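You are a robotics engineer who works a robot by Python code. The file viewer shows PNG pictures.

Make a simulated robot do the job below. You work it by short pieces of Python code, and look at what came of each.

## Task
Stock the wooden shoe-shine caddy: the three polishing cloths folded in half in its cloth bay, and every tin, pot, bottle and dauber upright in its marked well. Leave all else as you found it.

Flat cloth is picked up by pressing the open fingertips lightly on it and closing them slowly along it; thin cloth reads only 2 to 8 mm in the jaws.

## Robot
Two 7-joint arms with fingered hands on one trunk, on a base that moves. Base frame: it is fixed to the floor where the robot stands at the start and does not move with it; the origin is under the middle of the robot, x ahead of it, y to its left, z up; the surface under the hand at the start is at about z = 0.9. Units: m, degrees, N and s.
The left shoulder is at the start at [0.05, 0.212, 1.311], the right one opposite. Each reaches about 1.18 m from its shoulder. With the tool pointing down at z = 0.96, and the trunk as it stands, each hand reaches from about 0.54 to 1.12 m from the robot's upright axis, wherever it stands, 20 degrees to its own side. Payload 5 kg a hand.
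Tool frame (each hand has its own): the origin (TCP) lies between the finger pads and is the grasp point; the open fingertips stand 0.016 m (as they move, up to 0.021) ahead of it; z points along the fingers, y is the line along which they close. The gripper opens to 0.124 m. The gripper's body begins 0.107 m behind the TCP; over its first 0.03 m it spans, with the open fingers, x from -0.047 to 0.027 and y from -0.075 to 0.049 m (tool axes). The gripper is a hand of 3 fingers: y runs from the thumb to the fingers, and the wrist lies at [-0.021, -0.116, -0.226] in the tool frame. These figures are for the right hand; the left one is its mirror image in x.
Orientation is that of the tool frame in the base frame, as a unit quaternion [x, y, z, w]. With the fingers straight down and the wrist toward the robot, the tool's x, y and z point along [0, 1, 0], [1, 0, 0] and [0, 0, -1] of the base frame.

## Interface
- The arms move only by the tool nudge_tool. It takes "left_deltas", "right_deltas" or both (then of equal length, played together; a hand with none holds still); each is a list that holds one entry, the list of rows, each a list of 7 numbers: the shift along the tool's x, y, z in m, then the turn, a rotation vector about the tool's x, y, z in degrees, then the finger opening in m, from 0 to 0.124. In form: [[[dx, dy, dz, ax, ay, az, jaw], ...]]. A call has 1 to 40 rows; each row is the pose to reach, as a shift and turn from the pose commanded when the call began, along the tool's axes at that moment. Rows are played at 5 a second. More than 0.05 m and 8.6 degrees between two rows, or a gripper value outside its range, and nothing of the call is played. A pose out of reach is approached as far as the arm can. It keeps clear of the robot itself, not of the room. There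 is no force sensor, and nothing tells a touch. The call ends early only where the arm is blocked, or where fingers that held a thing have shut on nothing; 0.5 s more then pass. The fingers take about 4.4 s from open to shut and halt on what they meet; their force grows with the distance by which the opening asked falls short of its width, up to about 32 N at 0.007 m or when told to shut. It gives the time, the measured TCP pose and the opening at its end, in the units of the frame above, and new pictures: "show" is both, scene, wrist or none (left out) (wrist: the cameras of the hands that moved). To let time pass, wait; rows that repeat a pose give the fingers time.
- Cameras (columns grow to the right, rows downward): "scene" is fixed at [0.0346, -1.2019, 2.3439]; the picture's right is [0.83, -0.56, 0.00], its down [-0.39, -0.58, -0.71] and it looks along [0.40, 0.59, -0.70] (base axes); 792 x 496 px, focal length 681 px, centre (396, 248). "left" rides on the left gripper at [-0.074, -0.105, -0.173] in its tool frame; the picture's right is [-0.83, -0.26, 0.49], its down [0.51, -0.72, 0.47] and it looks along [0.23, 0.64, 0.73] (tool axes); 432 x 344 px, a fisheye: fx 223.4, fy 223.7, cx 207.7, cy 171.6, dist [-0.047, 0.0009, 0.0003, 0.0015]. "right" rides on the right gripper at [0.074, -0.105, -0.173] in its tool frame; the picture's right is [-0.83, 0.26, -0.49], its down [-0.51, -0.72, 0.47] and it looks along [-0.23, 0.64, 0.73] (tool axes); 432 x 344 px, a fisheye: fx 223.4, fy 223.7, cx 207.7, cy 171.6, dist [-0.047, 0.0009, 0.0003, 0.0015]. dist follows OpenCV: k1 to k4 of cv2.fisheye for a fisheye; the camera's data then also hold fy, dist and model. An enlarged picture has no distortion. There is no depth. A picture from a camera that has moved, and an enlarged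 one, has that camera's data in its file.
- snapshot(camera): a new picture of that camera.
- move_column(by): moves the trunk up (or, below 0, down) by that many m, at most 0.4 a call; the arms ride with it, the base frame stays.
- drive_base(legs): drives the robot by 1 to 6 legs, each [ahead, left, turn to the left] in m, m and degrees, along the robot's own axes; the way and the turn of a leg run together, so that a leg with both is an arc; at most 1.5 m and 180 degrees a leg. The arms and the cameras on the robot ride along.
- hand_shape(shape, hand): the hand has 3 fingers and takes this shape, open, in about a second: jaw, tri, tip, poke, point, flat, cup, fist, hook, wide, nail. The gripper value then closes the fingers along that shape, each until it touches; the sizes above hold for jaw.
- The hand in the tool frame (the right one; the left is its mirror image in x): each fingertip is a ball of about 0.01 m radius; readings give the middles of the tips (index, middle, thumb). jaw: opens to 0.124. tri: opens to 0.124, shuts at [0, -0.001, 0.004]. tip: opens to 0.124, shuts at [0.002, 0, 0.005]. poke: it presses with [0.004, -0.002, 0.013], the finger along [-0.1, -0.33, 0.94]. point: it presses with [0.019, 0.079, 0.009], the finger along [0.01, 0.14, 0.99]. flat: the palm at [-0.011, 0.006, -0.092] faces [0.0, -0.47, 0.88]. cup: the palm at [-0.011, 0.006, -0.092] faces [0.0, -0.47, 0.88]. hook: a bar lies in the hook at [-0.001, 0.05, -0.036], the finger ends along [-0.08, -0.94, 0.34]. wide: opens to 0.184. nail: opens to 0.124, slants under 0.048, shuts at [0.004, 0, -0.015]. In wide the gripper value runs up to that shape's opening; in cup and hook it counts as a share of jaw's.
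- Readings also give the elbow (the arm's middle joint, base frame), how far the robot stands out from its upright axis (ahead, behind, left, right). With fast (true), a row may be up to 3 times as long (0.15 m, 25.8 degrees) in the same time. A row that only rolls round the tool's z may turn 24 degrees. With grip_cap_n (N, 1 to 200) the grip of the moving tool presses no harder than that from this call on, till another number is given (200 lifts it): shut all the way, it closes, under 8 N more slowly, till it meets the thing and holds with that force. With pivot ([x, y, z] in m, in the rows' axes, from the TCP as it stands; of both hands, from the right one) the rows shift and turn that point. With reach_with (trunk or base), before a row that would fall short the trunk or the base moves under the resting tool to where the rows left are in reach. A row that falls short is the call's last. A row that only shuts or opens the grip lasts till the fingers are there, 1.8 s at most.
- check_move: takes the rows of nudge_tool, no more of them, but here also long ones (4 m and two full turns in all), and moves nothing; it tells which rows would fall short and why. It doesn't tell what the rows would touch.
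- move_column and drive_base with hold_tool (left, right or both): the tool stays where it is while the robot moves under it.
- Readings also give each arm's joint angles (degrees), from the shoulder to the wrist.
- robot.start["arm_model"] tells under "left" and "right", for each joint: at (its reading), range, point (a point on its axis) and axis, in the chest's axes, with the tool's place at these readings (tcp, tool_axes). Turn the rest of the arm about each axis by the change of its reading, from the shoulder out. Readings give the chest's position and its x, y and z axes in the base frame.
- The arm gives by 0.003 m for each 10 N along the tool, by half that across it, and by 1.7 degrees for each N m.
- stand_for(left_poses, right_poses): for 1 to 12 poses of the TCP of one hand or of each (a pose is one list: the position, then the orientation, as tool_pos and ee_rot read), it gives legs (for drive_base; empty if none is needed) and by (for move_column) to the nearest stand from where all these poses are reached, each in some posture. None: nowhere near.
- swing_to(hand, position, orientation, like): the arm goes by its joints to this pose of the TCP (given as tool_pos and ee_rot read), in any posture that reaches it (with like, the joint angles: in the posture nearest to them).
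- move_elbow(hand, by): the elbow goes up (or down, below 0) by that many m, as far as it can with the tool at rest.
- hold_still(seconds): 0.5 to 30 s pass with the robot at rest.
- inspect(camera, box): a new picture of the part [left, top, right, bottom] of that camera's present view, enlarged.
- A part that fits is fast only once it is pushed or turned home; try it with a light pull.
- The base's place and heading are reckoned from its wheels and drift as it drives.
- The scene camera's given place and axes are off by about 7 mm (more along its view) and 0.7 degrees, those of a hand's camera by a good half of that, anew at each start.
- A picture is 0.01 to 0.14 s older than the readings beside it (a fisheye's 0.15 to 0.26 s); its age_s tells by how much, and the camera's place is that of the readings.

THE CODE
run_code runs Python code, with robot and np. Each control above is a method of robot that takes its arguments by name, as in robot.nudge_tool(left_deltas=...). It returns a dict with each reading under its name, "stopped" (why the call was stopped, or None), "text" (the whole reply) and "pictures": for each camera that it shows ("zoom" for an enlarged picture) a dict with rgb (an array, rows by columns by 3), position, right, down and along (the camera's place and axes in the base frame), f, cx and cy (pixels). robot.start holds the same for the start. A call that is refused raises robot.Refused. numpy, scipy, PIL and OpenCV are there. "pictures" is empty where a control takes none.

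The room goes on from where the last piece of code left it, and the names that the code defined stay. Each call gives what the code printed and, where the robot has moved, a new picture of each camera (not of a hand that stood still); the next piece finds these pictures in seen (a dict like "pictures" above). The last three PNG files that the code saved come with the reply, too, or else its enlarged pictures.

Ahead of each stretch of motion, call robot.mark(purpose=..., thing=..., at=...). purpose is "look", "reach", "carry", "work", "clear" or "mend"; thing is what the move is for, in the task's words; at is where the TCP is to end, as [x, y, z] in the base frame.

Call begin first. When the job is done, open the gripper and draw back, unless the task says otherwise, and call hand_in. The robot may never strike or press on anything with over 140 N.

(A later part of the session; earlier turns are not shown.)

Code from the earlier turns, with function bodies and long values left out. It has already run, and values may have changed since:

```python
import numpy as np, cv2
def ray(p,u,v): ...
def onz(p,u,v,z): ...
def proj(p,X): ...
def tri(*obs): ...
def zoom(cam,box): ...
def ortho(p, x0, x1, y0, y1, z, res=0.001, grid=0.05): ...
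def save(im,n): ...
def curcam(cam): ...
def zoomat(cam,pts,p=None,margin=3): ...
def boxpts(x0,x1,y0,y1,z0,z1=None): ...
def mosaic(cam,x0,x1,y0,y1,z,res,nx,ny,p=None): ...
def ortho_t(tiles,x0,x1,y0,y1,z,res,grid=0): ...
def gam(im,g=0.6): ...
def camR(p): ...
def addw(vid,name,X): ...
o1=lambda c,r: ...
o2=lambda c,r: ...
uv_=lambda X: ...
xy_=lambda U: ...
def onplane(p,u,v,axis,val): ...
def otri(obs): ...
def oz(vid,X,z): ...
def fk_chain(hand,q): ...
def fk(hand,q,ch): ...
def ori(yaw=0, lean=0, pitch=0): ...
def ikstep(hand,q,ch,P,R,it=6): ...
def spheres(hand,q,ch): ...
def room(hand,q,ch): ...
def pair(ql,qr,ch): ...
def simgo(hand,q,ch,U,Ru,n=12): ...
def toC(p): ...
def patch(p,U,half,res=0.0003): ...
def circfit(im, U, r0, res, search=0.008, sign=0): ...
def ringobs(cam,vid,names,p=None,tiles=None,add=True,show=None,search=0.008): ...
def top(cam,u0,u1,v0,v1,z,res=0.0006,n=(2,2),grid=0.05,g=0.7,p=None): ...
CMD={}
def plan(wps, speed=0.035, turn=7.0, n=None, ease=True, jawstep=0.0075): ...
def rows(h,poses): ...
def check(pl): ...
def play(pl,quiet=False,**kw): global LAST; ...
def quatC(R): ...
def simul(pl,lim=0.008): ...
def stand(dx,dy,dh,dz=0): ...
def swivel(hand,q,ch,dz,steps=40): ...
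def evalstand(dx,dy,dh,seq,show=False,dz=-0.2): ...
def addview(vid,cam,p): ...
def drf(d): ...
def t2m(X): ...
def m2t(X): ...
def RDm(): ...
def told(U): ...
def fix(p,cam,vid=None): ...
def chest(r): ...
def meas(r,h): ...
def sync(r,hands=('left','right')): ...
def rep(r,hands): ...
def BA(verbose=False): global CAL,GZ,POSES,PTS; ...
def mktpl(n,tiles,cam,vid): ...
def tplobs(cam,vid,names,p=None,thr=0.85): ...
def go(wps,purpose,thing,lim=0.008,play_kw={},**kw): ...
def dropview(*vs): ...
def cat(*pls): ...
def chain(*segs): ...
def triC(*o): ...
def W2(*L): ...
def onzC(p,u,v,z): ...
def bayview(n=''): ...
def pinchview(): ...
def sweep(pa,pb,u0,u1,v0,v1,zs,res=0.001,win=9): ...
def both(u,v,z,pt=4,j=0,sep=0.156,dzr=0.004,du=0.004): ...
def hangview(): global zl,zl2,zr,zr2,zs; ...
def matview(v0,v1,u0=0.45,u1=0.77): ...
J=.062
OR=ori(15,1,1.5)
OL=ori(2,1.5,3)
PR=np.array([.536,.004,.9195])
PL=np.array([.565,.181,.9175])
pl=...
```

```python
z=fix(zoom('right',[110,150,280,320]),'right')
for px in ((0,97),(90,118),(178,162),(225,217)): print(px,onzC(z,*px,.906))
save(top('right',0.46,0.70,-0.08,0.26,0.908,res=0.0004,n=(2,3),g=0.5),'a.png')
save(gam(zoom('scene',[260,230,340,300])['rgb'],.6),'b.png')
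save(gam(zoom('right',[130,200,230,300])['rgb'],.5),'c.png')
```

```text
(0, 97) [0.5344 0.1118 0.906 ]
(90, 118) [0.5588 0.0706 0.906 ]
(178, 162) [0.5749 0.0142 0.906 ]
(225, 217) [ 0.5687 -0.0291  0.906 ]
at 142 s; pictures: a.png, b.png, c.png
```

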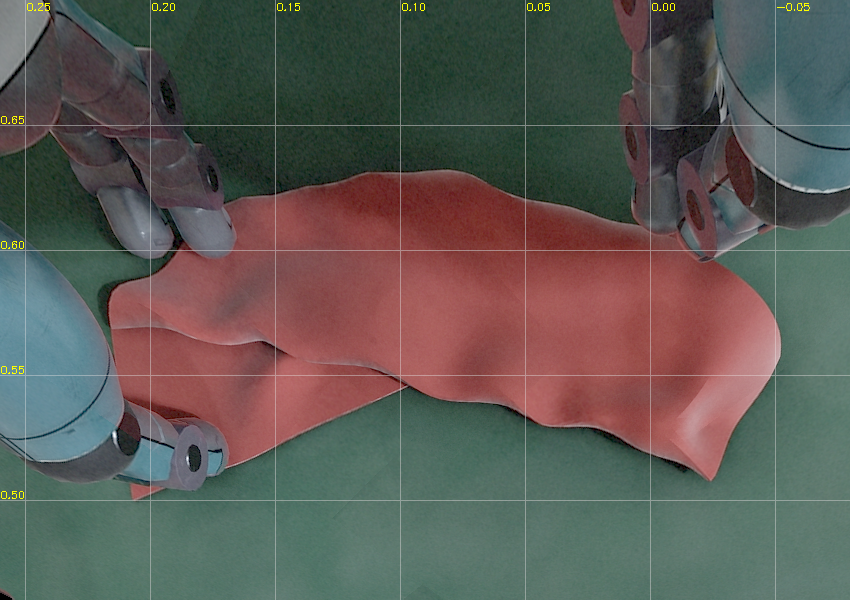

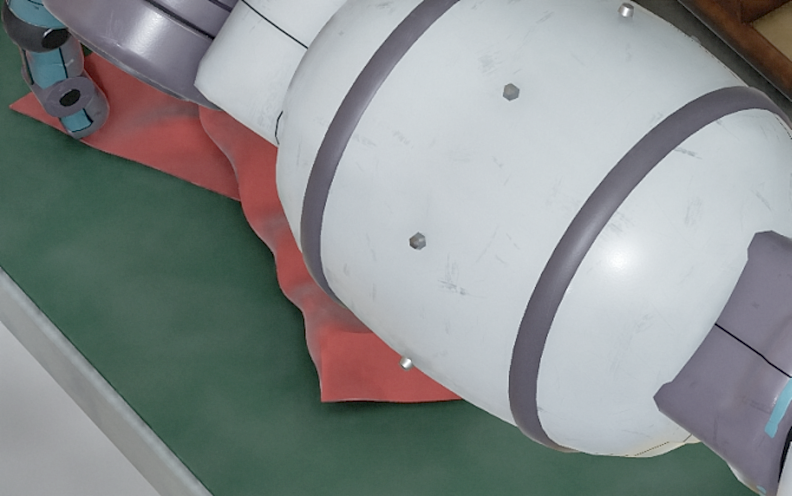

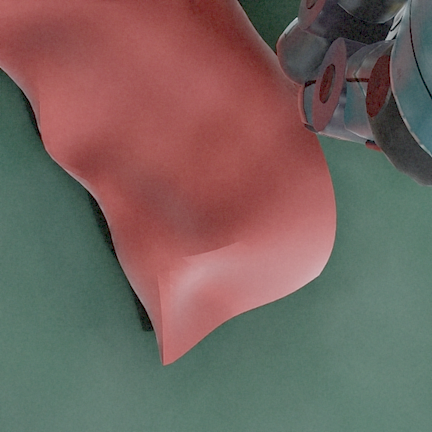

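```python
OR=ori(25,1,1.5); OL=ori(-5,1.5,-6)
PR=np.array([.533,.008,.9192]); PL=np.array([.558,.172,.921]); JR=.056
pl=chain(({'right':[([.55,.004,.97],ori(20,1,1.5),.028),([.533,.008,.95],OR,JR)],'left':[([.563,.18,.945],ori(0,1.5,0),J),([.558,.172,.946],OL,J)]},dict(speed=0.02,jawstep=0.0054,ease=False)),({'right':[(PR,OR,JR)],'left':[(PL,OL,J)]},dict(speed=0.007,ease=False)))
if simul(pl,0.003):
    robot.mark(purpose='mend',thing='unfold the red polishing cloth',at=told(PR)); r=play(pl)
    if not r['stopped'] and r['right_width']>0.05:
        r=play({'right':[(PR,OR,0)]*3})
    save(np.hstack([gam(zoom('right',[20,40,190,180])['rgb'],.5),gam(zoom('left',[280,70,430,220])['rgb'],.45),gam(zoom('right',[130,150,270,290])['rgb'],.5)]),'c.png')
```

```text
rows 16 {('r', 'top'): (0.037, 'hand', 15), ('l', 'top'): (0.035, 'hand', 15), 'pair': (0.03, 'cam', 'cam', 3)} {'right': [88.0, 22.0, -89.0, 114.0, -149.0, 85.0, -98.0], 'left': [40.0, 26.0, -4.0, 111.0, 33.0, -96.0, -3.0]}
t 145.3 chest [0.0296, -0.2601, 1.3178]
right U [0.5334 0.0084 0.9221] err mm [0.4 0.4 2.9] deg [ 0.4 -0.5 -0.2] w 0.055 q [88.2, 21.6, -89.0, 113.7, -149.5, 84.5, -97.6] elbow [ 0.519 -0.501  1.143]
   tips [[0.0078, 0.0369, 0.0055], [-0.0156, 0.0378, 0.0049], [-0.0001, -0.0388, 0.0027]] z [0.9081, 0.9083, 0.908]
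left U [0.5574 0.1716 0.9232] err mm [-0.6 -0.4  2.2] deg [-0.  -0.3 -0.2] w 0.0624 q [39.8, 26.0, -4.2, 111.6, 33.2, -95.6, -3.3] elbow [0.096 0.191 0.918]
   tips [[-0.0091, 0.0408, 0.005], [0.0164, 0.0405, 0.005], [0.0009, -0.0425, 0.0041]] z [0.904, 0.9047, 0.9133]
t 148.8 chest [0.0297, -0.2599, 1.3175]
right U [0.5329 0.0082 0.9223] err mm [-0.1  0.2  3.1] deg [ 0.  -0.  -0.2] w 0.0 q [88.3, 21.5, -88.9, 113.6, -149.1, 84.8, -97.7] elbow [ 0.52  -0.5    1.143]
   tips [[0.0085, 0.0014, 0.0052], [-0.0106, 0.0043, 0.0058], [0.0004, -0.0138, 0.0044]] z [0.9073, 0.9064, 0.9075]
at 149 s; pictures: scene, right, left, c.png
```

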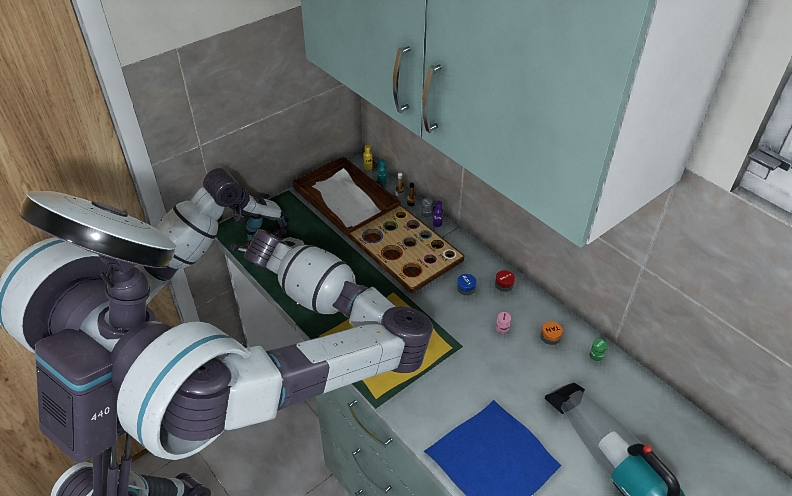

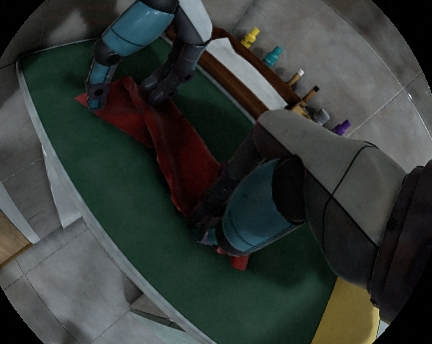

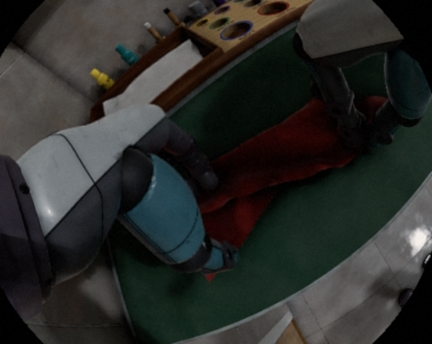

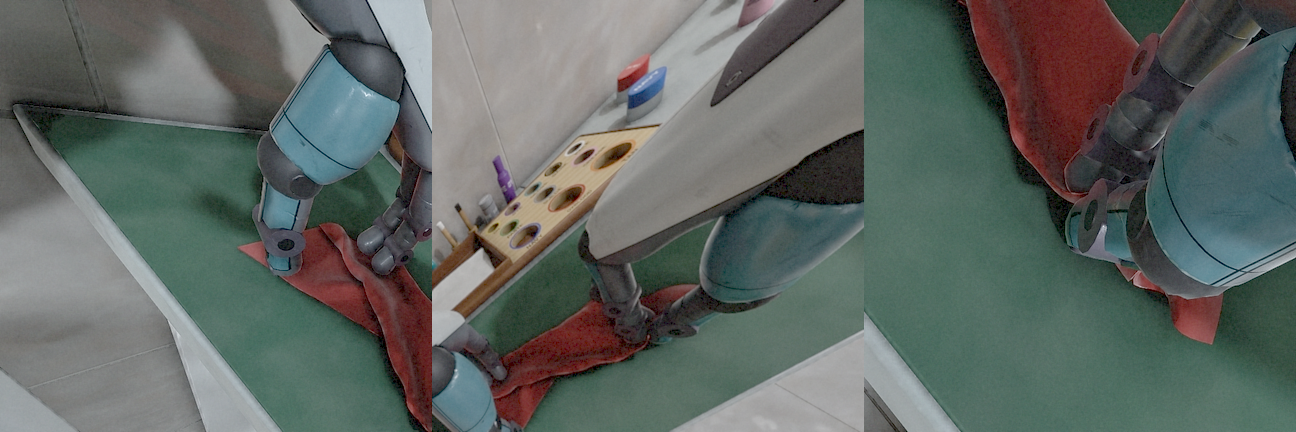

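```python
w={'right':[([.552,.02,.952],OR,0),([.61,.026,.968],OR,0),([.67,.02,.955],OR,0),([.705,.012,.936],OR,0)],
   'left':[([.56,.172,.921],OL,J),([.585,.174,.921],OL,J),([.628,.176,.921],OL,J),([.658,.177,.921],OL,J)]}
r=go(w,'mend','unfold the red polishing cloth',speed=0.018,lim=0.003)
matview(-0.08,0.26)
```

```text
rows 15 {('r', 'top'): (0.043, 'hand', 0), ('l', 'top'): (0.035, 'hand', 0), 'pair': (0.021, 'cam', 'cam', 7)} {'right': [92.0, 22.0, -85.0, 93.0, -141.0, 70.0, -114.0], 'left': [51.0, 22.0, -9.0, 96.0, 30.0, -91.0, -6.0]}
t 152.3 chest [0.0299, -0.2596, 1.3181]
right U [0.7047 0.0123 0.936 ] err mm [-0.3  0.3  0. ] deg [ 0.  -0.  -0.2] w 0.0 q [92.0, 21.5, -85.1, 92.9, -140.9, 70.3, -113.4] elbow [ 0.53  -0.498  1.175]
   tips [[0.0085, 0.0014, 0.0052], [-0.0106, 0.0043, 0.0058], [0.0004, -0.0138, 0.0044]] z [0.921, 0.9201, 0.9212]
left U [0.6566 0.1772 0.9235] err mm [-1.4  0.2  2.5] deg [-0.  -0.2 -0.3] w 0.0626 q [50.6, 22.0, -9.1, 96.5, 30.3, -91.7, -6.1] elbow [0.179 0.177 0.947]
   tips [[-0.0087, 0.0406, 0.0049], [0.0164, 0.0405, 0.005], [0.0009, -0.0425, 0.0041]] z [0.9043, 0.9048, 0.9138]
at 153 s; pictures: scene, right, left, a.png, b.png
```

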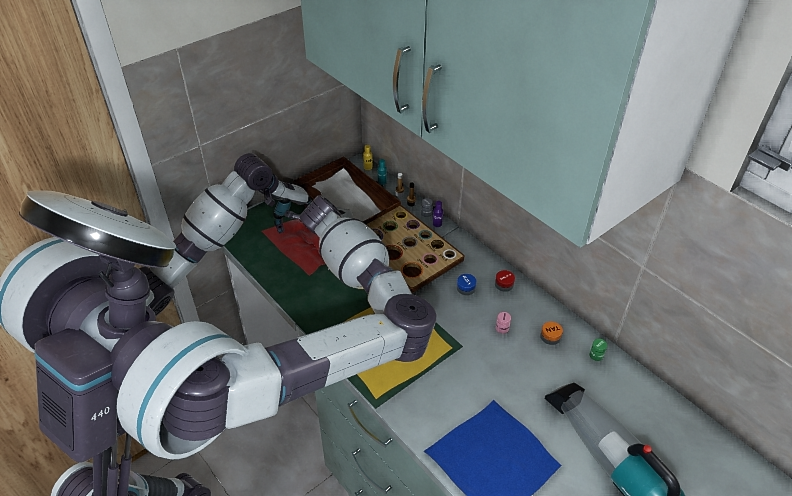

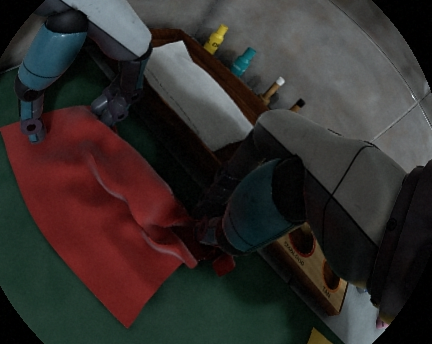

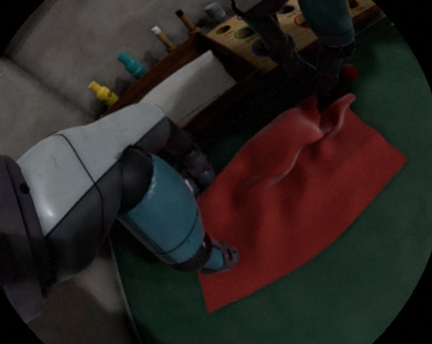

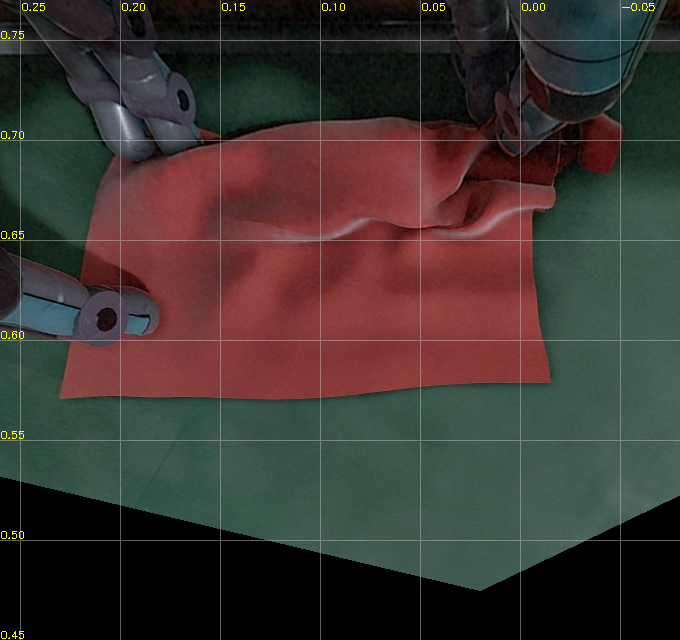

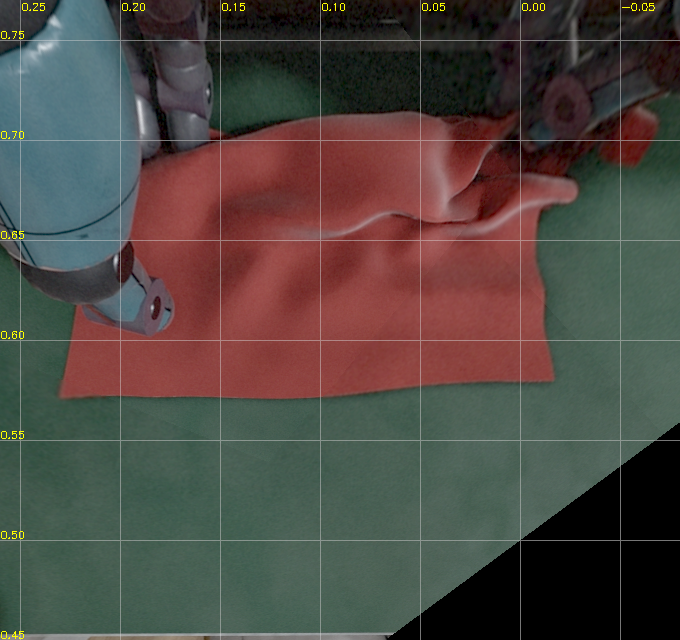

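```python
OR=ori(18,1,1.0); OL=ori(2,2,1.0); J=.066
PR=np.array([.602,.02,.9185]); PL=np.array([.594,.198,.9143])
pl=chain(({'right':[([.712,.012,.94],ori(25,1,1.5),.024),([.712,.012,.985],ori(24,1,1.5),.036),([.62,.019,.98],OR,.06),([.602,.02,.948],OR,J)],
           'left':[([.658,.177,.945],ori(-5,1.5,-6),.062),([.65,.182,.972],ori(-3,1.5,-4),.062),([.605,.197,.968],OL,.066),([.594,.198,.944],OL,J)]},dict(speed=0.025,jawstep=0.0054,ease=False)),
         ({'right':[(PR,OR,J)],'left':[(PL,OL,J)]},dict(speed=0.007,ease=False)))
if simul(pl,0.003):
    robot.mark(purpose='reach',thing='hem of the red polishing cloth',at=told(PL)); r=play(pl); matview(-0.08,0.26)
```

```text
rows 18 {('r', 'top'): (0.036, 'hand', 17), ('l', 'top'): (0.032, 'hand', 17), 'pair': (0.013, 'cam', 'cam', 10)} {'right': [89.0, 19.0, -88.0, 104.0, -147.0, 83.0, -97.0], 'left': [39.0, 24.0, -2.0, 109.0, 28.0, -87.0, -1.0]}
t 156.7 chest [0.0294, -0.2601, 1.3183]
right U [0.6019 0.0206 0.9216] err mm [-0.1  0.6  3.1] deg [ 0.  -0.1  0.1] w 0.0638 q [89.1, 19.4, -87.0, 104.0, -147.4, 83.5, -98.0] elbow [ 0.523 -0.482  1.15 ]
   tips [[0.0091, 0.0421, 0.0047], [-0.0156, 0.0427, 0.0054], [0.0001, -0.0439, 0.0027]] z [0.9079, 0.9068, 0.908]
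left U [0.5937 0.1976 0.9179] err mm [-0.3 -0.4  3.6] deg [-0.1  0.2 -0.3] w 0.0655 q [39.4, 24.6, -2.8, 108.7, 28.3, -87.4, -0.9] elbow [0.097 0.18  0.913]
   tips [[-0.008, 0.0417, 0.0055], [0.016, 0.0421, 0.0051], [-0.0004, -0.0427, 0.0038]] z [0.9027, 0.9039, 0.9035]
at 157 s; pictures: scene, right, left, a.png, b.png
```

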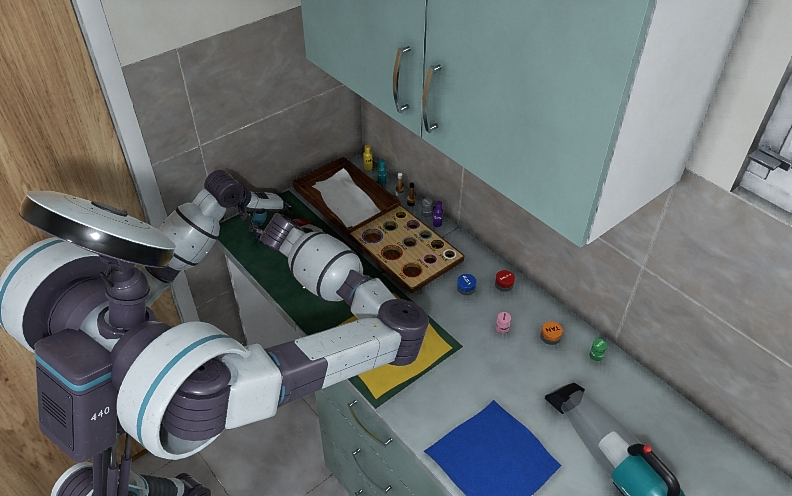

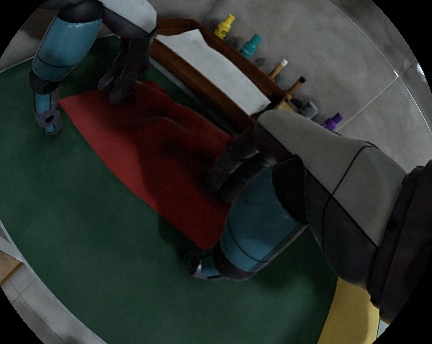

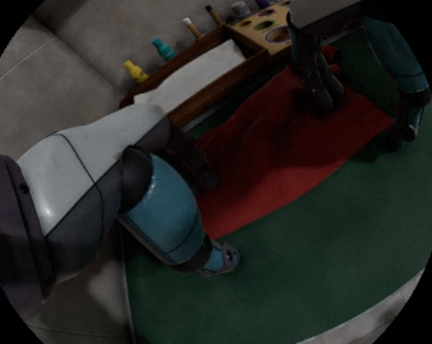

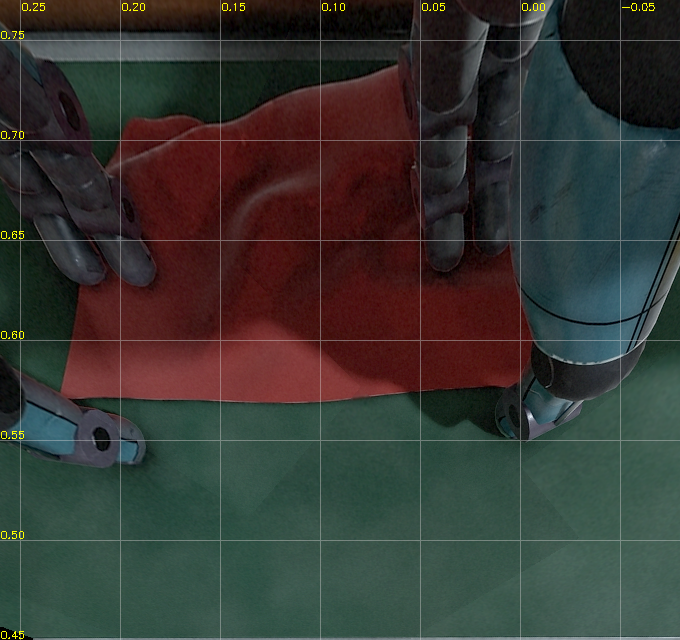

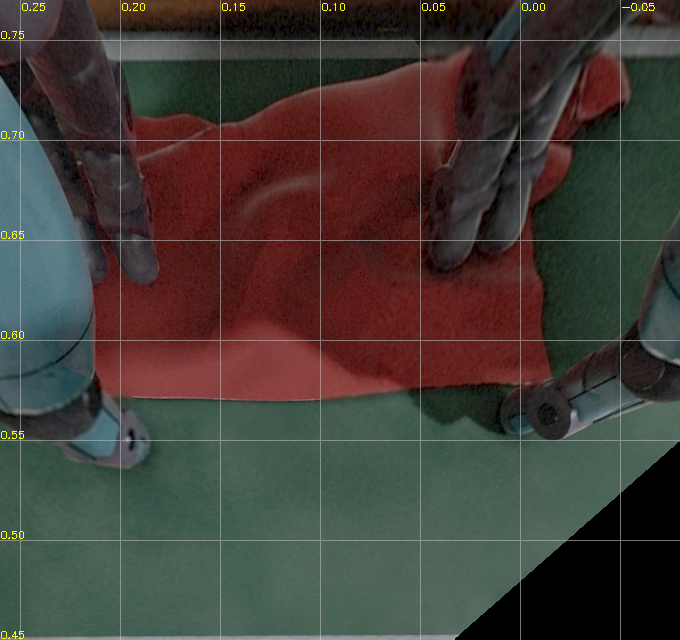

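```python
robot.mark(purpose='work',thing='pinch the hem of the red polishing cloth',at=told(PL))
r=play({'right':[(PR,OR,0)]*3,'left':[(PL,OL,0)]*3})
matview(-0.08,0.26); pinchview()
```

```text
t 161.3 chest [0.029, -0.2597, 1.318]
right U [0.6009 0.0216 0.9209] err mm [-1.1  1.6  2.4] deg [ 0.2 -0.1  0.1] w 0.0024 q [89.0, 19.4, -87.0, 104.0, -147.5, 83.5, -97.9] elbow [ 0.523 -0.482  1.149]
   tips [[0.0082, -0.0033, 0.0026], [-0.0154, 0.018, 0.0016], [-0.0064, 0.0015, -0.0014]] z [0.9084, 0.9094, 0.9122]
left U [0.5922 0.1986 0.919 ] err mm [-1.8  0.6  4.7] deg [-0.1  0.2 -0.3] w 0.0 q [39.5, 24.7, -2.7, 108.9, 28.4, -87.7, -0.9] elbow [0.097 0.182 0.913]
   tips [[-0.0075, 0.0056, 0.0053], [0.0101, 0.0029, 0.0046], [-0.0016, -0.0136, 0.0052]] z [0.9035, 0.9048, 0.9036]
at 161 s; pictures: scene, right, left, a.png, b.png, c.png
```

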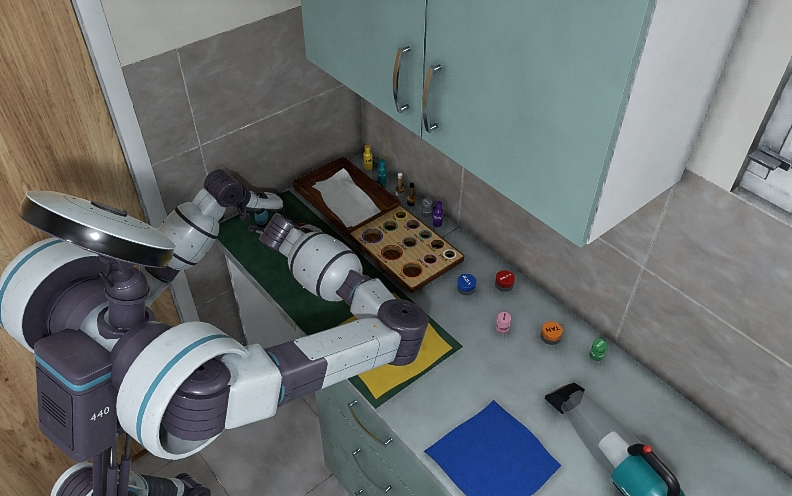

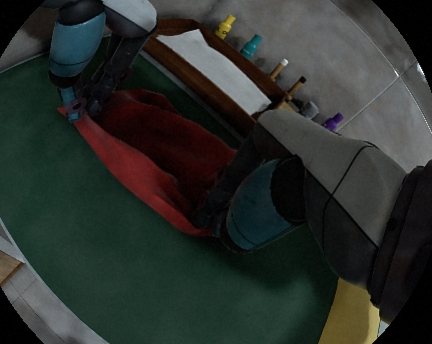

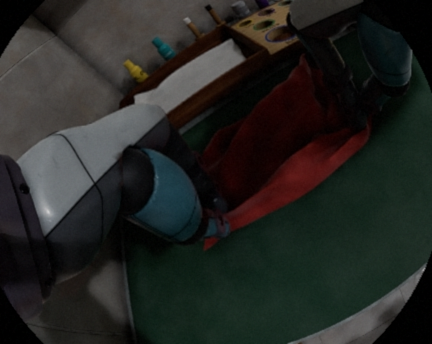

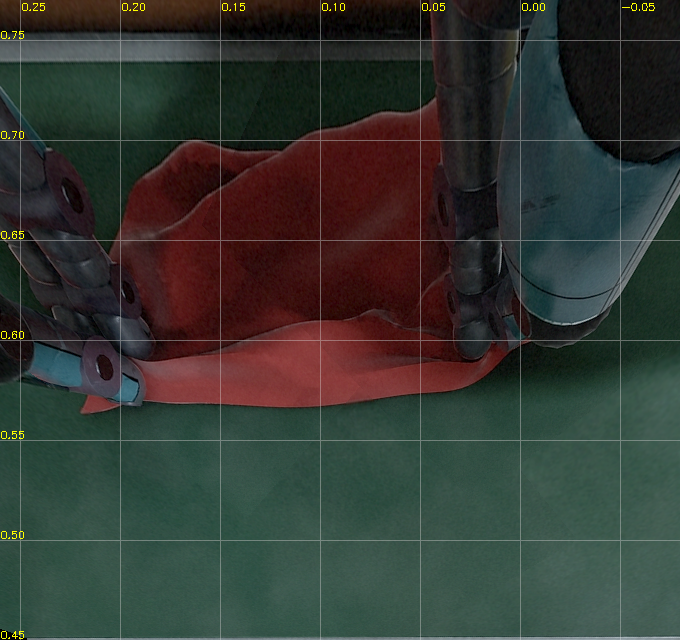

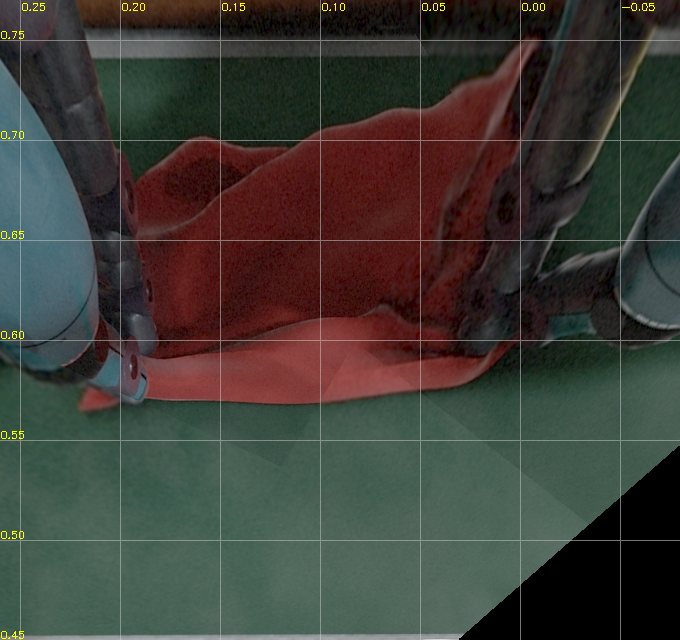

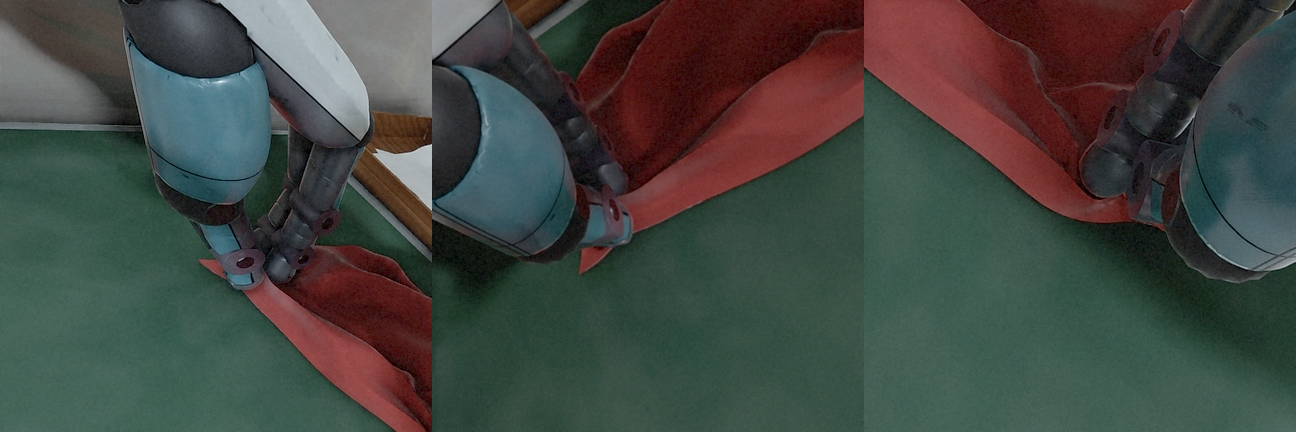

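```python
def both(u,v,z,pt=4,j=0,sep=0.166,dzr=0.004,du=0.004):
    return ([u+du,v-sep/2,z+dzr],ori(24,1,pt),j),([u,v+sep/2,z],ori(4,3,pt),j)
w={'right':[([.602,.026,.94],ori(20,1,1),0)],'left':[([.595,.195,.936],OL,0)]}
w2=W2(both(.615,.11,1.0,3))
for h in w: w[h]+=w2[h]
r=go(w,'carry','red polishing cloth',speed=0.014,lim=0.003)
pinchview()
```

```text
rows 9 {('r', 'top'): (0.041, 'hand', 0), ('l', 'top'): (0.037, 'hand', 0), 'pair': (0.009, 'cam', 'cam', 1)} {'right': [95.0, 21.0, -84.0, 105.0, -142.0, 82.0, -105.0], 'left': [47.0, 24.0, -4.0, 111.0, 27.0, -94.0, 3.0]}
STOPPED stopped in row 7 (right hand): the held thing left the tool; the commanded pose is now the measured one
t 162.9 chest [0.0304, -0.2595, 1.3181]
right U [0.6098 0.0271 0.9801] err mm [ -9.2   0.1 -23.9] deg [-0.4  1.1 -1.1] w 0.0 q [93.3, 20.1, -84.8, 105.4, -142.4, 82.7, -103.2] elbow [ 0.533 -0.485  1.184]
   tips [[0.0086, 0.0029, 0.0039], [-0.0159, 0.0123, 0.0047], [-0.0064, -0.0043, 0.0023]] z [0.9664, 0.9655, 0.9676]
left U [0.6043 0.1936 0.9763] err mm [-10.7   0.6 -23.7] deg [-0.8  1.  -1.1] w 0.0 q [44.1, 24.3, -2.9, 110.9, 27.8, -92.6, 1.2] elbow [0.129 0.186 0.928]
   tips [[-0.0075, 0.0056, 0.0053], [0.0111, 0.0033, 0.0061], [-0.0018, -0.0119, 0.005]] z [0.9609, 0.9608, 0.9608]
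at 164 s; pictures: scene, right, left, c.png
```

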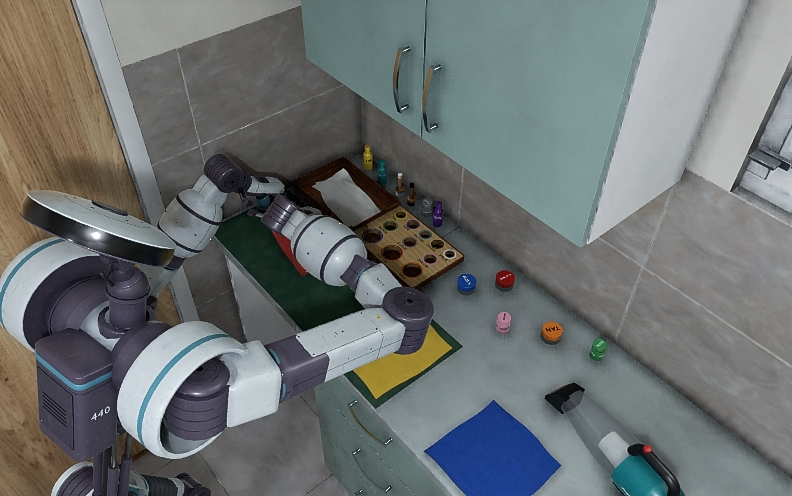

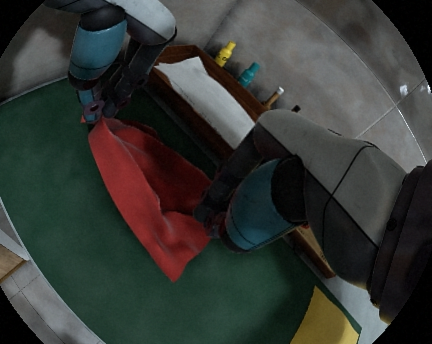

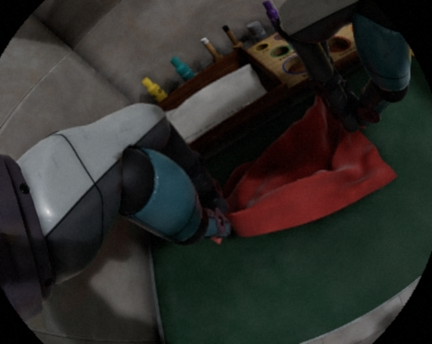

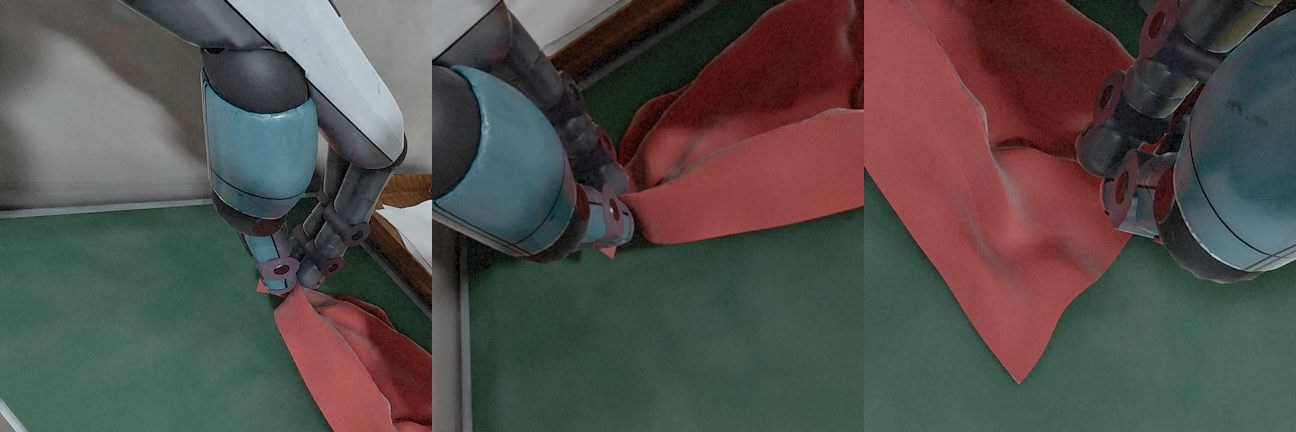

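```python
sync(r); CMD['left'][2]=CMD['right'][2]=0
save(top('right',0.52,0.76,-0.04,0.22,0.906,res=0.0004,n=(2,2),g=0.55,grid=0.02),'a.png'); save(top('left',0.52,0.76,-0.04,0.22,0.906,res=0.0004,n=(2,2),g=0.45,grid=0.02),'b.png')
zl=fix(zoom('left',[290,110,400,220]),'left'); zr=fix(zoom('right',[115,170,225,280]),'right'); save(np.hstack([gam(zl['rgb'],.45),gam(zr['rgb'],.55)]),'c.png')
```

```text
at 169 s; pictures: a.png, b.png, c.png
```

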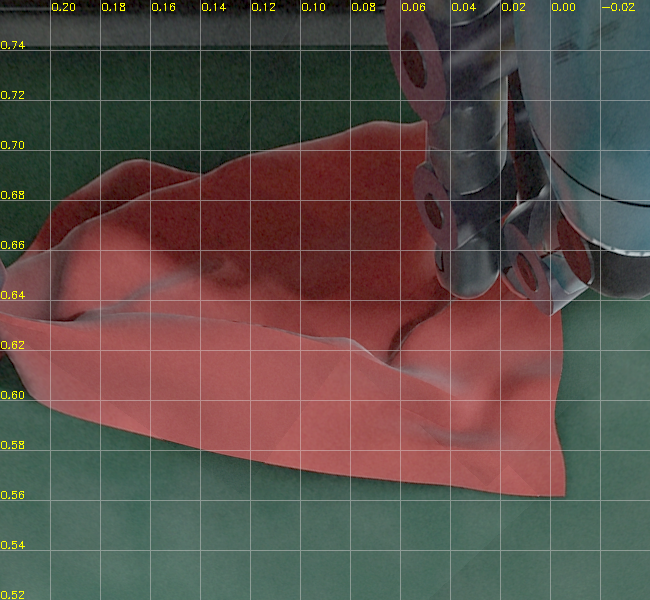

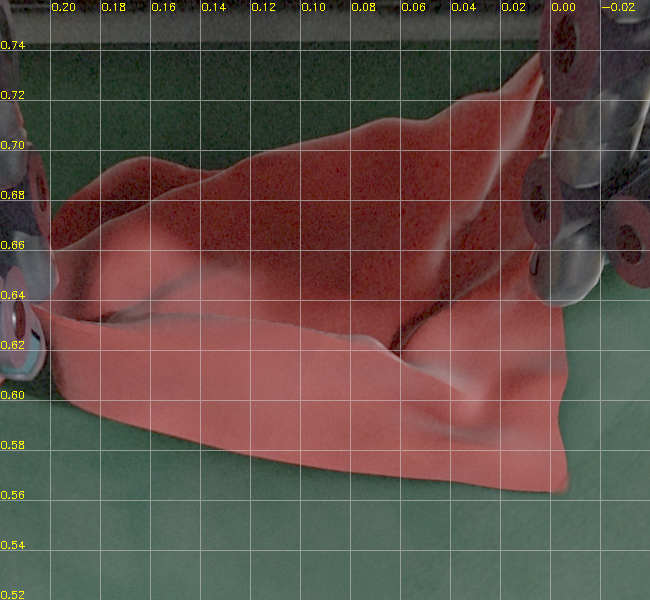

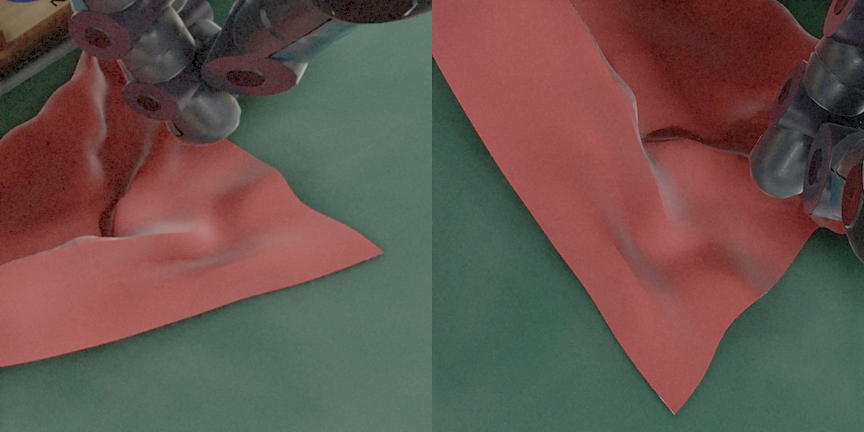

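```python
OR=ori(16,0,1.2); PR=np.array([.589,.038,.92]); JR=.052
pl=chain(({'right':[([.598,.03,.965],ori(19,.5,1.5),.028),([.589,.036,.948],OR,JR)]},dict(jawstep=0.0054,ease=False)),({'right':[(PR,OR,JR)]},dict(speed=0.007,ease=False)))
if simul(pl,0.003):
    robot.mark(purpose='mend',thing='grip the hem of the red polishing cloth anew',at=told(PR)); r=play(pl)
    save(np.hstack([gam(zoom('left',[280,120,430,270])['rgb'],.45),gam(zoom('right',[130,150,270,290])['rgb'],.5)]),'c.png')
```

```text
rows 15 {('r', 'top'): (0.038, 'hand', 14), 'pair': (0.001, 'cam', 'cam', 7)} {'right': [89.0, 16.0, -88.0, 103.0, -148.0, 87.0, -95.0]}
t 172.8 chest [0.0301, -0.2596, 1.3181]
right U [0.5887 0.0384 0.9217] err mm [-0.3  0.4  1.7] deg [ 0.1  0.1 -0.1] w 0.0516 q [89.8, 16.3, -88.2, 103.0, -147.5, 86.8, -94.8] elbow [ 0.523 -0.456  1.153]
   tips [[0.0088, 0.0342, 0.0052], [-0.0162, 0.036, 0.005], [-0.0006, -0.0369, 0.003]] z [0.9072, 0.9074, 0.9079]
at 173 s; pictures: scene, right, c.png
```

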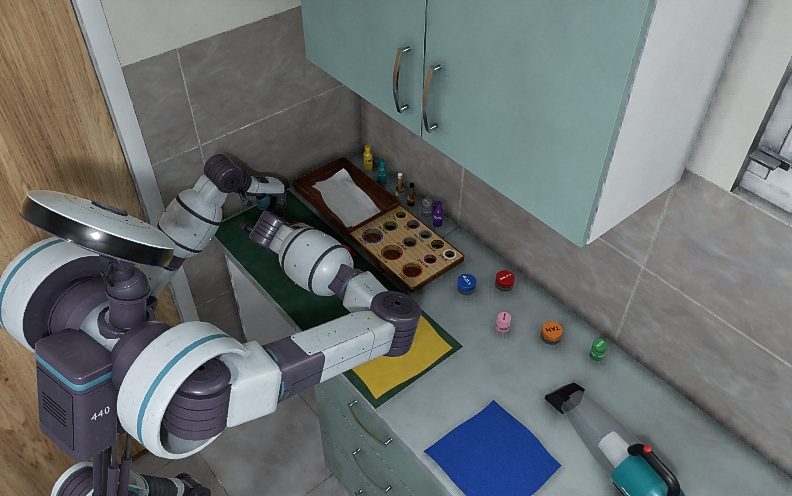

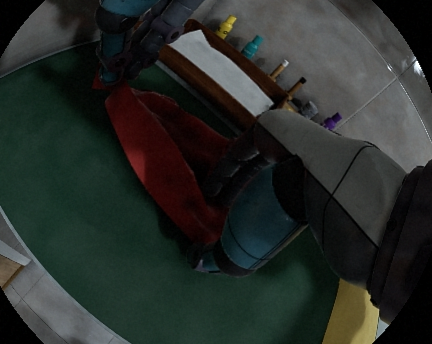

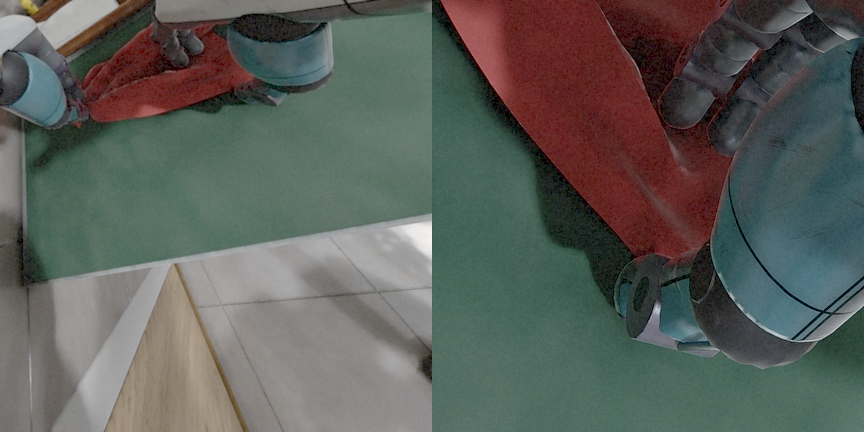

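```python
r=play({'right':[(PR,OR,0)]*3})
save(np.hstack([gam(zoom('left',[270,140,380,250])['rgb'],.45),gam(zoom('right',[150,170,260,280])['rgb'],.5)]),'c.png')
```

```text
t 176.3 chest [0.0296, -0.2596, 1.3181]
right U [0.5877 0.0388 0.9226] err mm [-1.3  0.8  2.6] deg [ 0.1 -0.1  0. ] w 0.0 q [89.9, 16.3, -88.2, 103.1, -147.5, 86.8, -94.8] elbow [ 0.523 -0.456  1.153]
   tips [[0.0078, 0.0009, 0.0046], [-0.0168, -0.001, 0.0033], [-0.0003, -0.0117, 0.0035]] z [0.908, 0.9093, 0.9088]
at 176 s; pictures: scene, right, c.png
```

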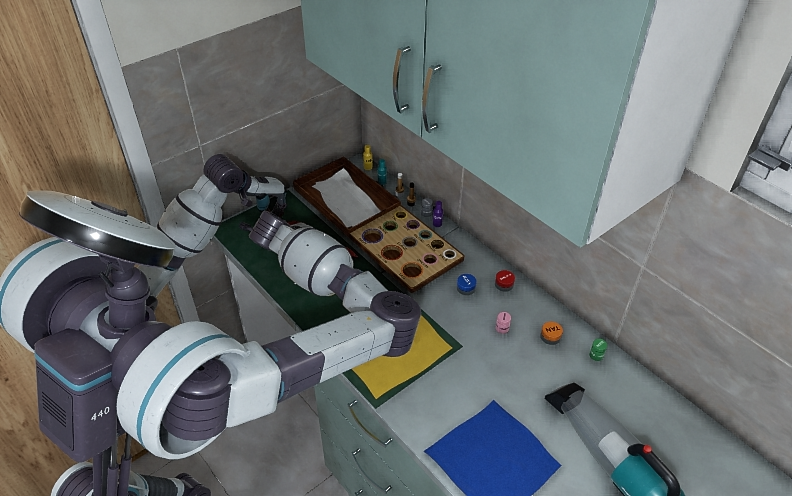

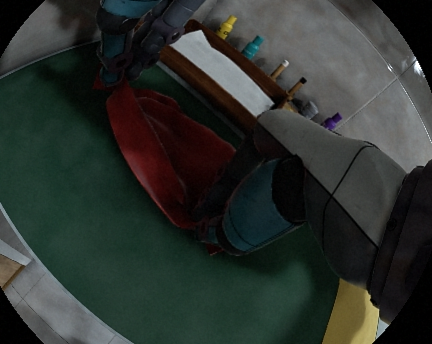

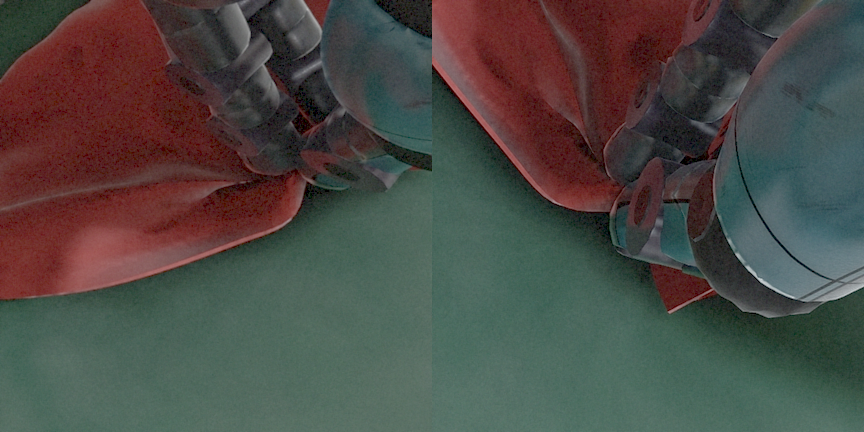

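```python
def both(u,v,z,pt=4,j=0,sep=0.158,dzr=0.004,du=0.0):
    return ([u+du,v-sep/2,z+dzr],ori(26,0,pt),j),([u,v+sep/2,z],ori(2,3,pt),j)
w={'right':[([.592,.04,.945],ori(20,0,1.5),0)],'left':[([.604,.194,.98],ori(3,2.5,2),0)]}
w2=W2(both(.61,.116,1.0,3))
for h in w: w[h]+=w2[h]
r=go(w,'carry','red polishing cloth',speed=0.012,lim=0.003)
pinchview()
```

```text
rows 10 {('r', 'top'): (0.042, 'hand', 0), 'pair': (0.005, 'cam', 'cam', 4)} {'right': [96.0, 19.0, -85.0, 105.0, -141.0, 82.0, -106.0], 'left': [46.0, 25.0, -3.0, 111.0, 28.0, -94.0, 1.0]}
t 178.8 chest [0.0304, -0.2589, 1.3177]
right U [0.61   0.0377 1.0038] err mm [-0.   0.7 -0.2] deg [-0.3  0.   0.1] w 0.0 q [95.7, 19.4, -84.8, 105.4, -141.0, 82.2, -106.0] elbow [ 0.539 -0.478  1.201]
   tips [[0.0078, 0.0009, 0.0046], [-0.0168, -0.001, 0.0033], [-0.0015, -0.0125, 0.0045]] z [0.9892, 0.9905, 0.9887]
left U [0.6099 0.1954 0.9993] err mm [-0.1  0.4 -0.7] deg [ 0.1  0.2 -0.1] w 0.0 q [46.3, 24.7, -3.3, 111.1, 28.6, -93.9, 0.7] elbow [0.142 0.193 0.938]
   tips [[-0.008, 0.0053, 0.0043], [0.0107, 0.0038, 0.0049], [-0.0018, -0.0119, 0.005]] z [0.9848, 0.9852, 0.9836]
at 180 s; pictures: scene, right, left, c.png
```

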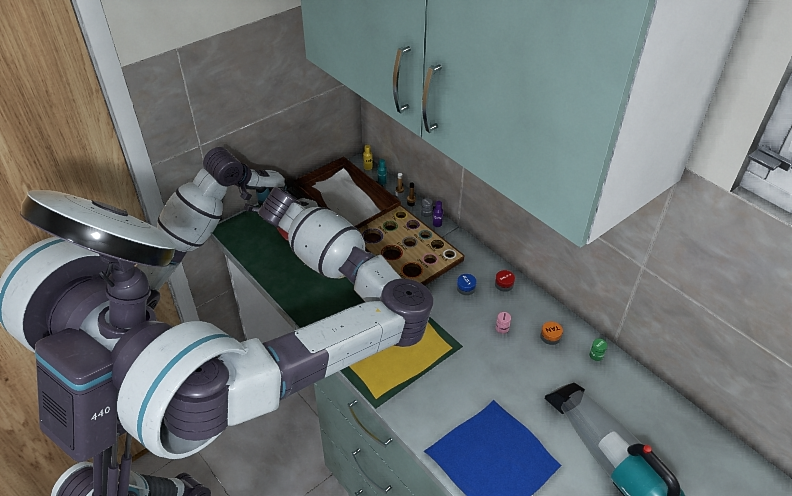

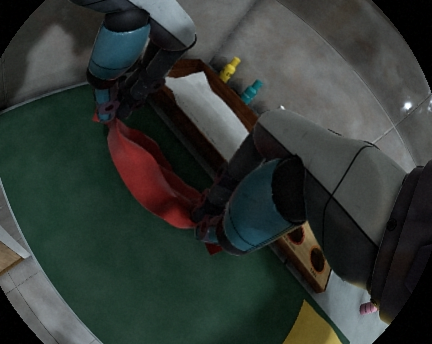

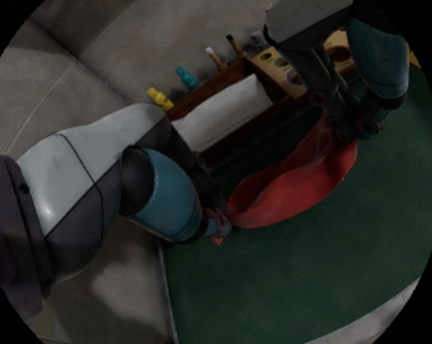

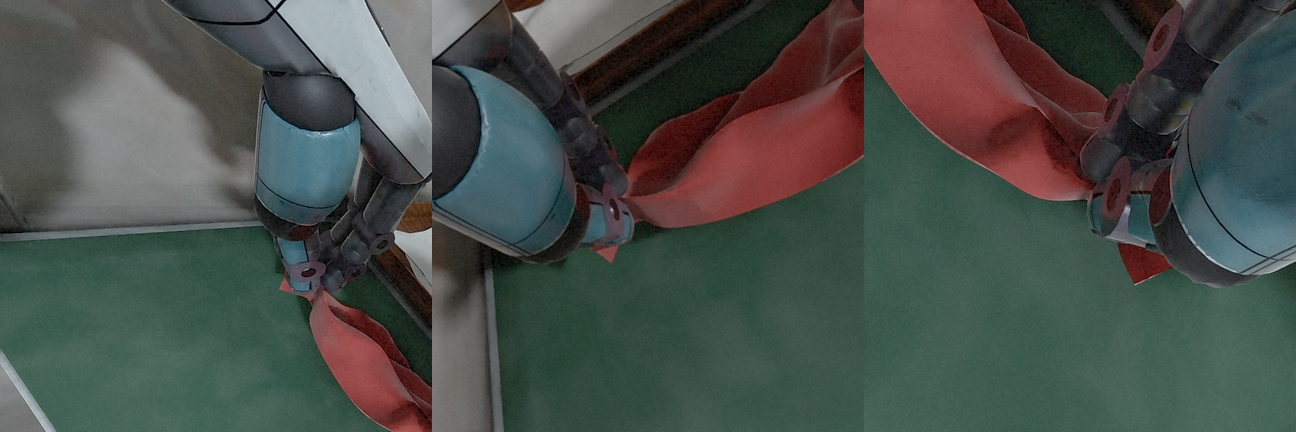

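```python
def both(u,v,z,pt=4,j=0,sep=0.166,dzr=0.004,du=0.0):
    return ([u+du,v-sep/2,z+dzr],ori(24,0,pt),j),([u,v+sep/2,z],ori(5,3,pt),j)
r=go(W2(both(.64,.135,1.08,6,sep=.162),both(.69,.183,1.15,8)),'carry','red polishing cloth',speed=0.018,lim=0.003)
hangview()
```

```text
rows 14 {('l', 'side'): (0.022, 'fore', 13), 'pair': (0.009, 'cam', 'cam', 3)} {'right': [106.0, 12.0, -79.0, 91.0, -135.0, 83.0, -113.0], 'left': [65.0, 26.0, -3.0, 98.0, 30.0, -96.0, -2.0]}
t 183.3 chest [0.0306, -0.2591, 1.3172]
right U [0.6894 0.1003 1.1545] err mm [-0.6  0.3  0.5] deg [-0.   0.3  0.2] w 0.0 q [105.8, 12.1, -78.7, 91.3, -135.1, 82.6, -113.0] elbow [ 0.548 -0.415  1.284]
   tips [[0.0078, 0.0009, 0.0046], [-0.0168, -0.001, 0.0033], [-0.0015, -0.0125, 0.0045]] z [1.1401, 1.1411, 1.1384]
left U [0.6898 0.2661 1.1501] err mm [-0.2  0.1  0.1] deg [-0.  -0.3 -0.2] w 0.0 q [65.3, 26.0, -3.4, 98.3, 30.4, -95.6, -1.3] elbow [0.242 0.227 1.033]
   tips [[-0.008, 0.0053, 0.0043], [0.0107, 0.0038, 0.0049], [-0.0018, -0.0119, 0.005]] z [1.1362, 1.1364, 1.1334]
at 184 s; pictures: scene, right, left, a.png, b.png, c.png
```

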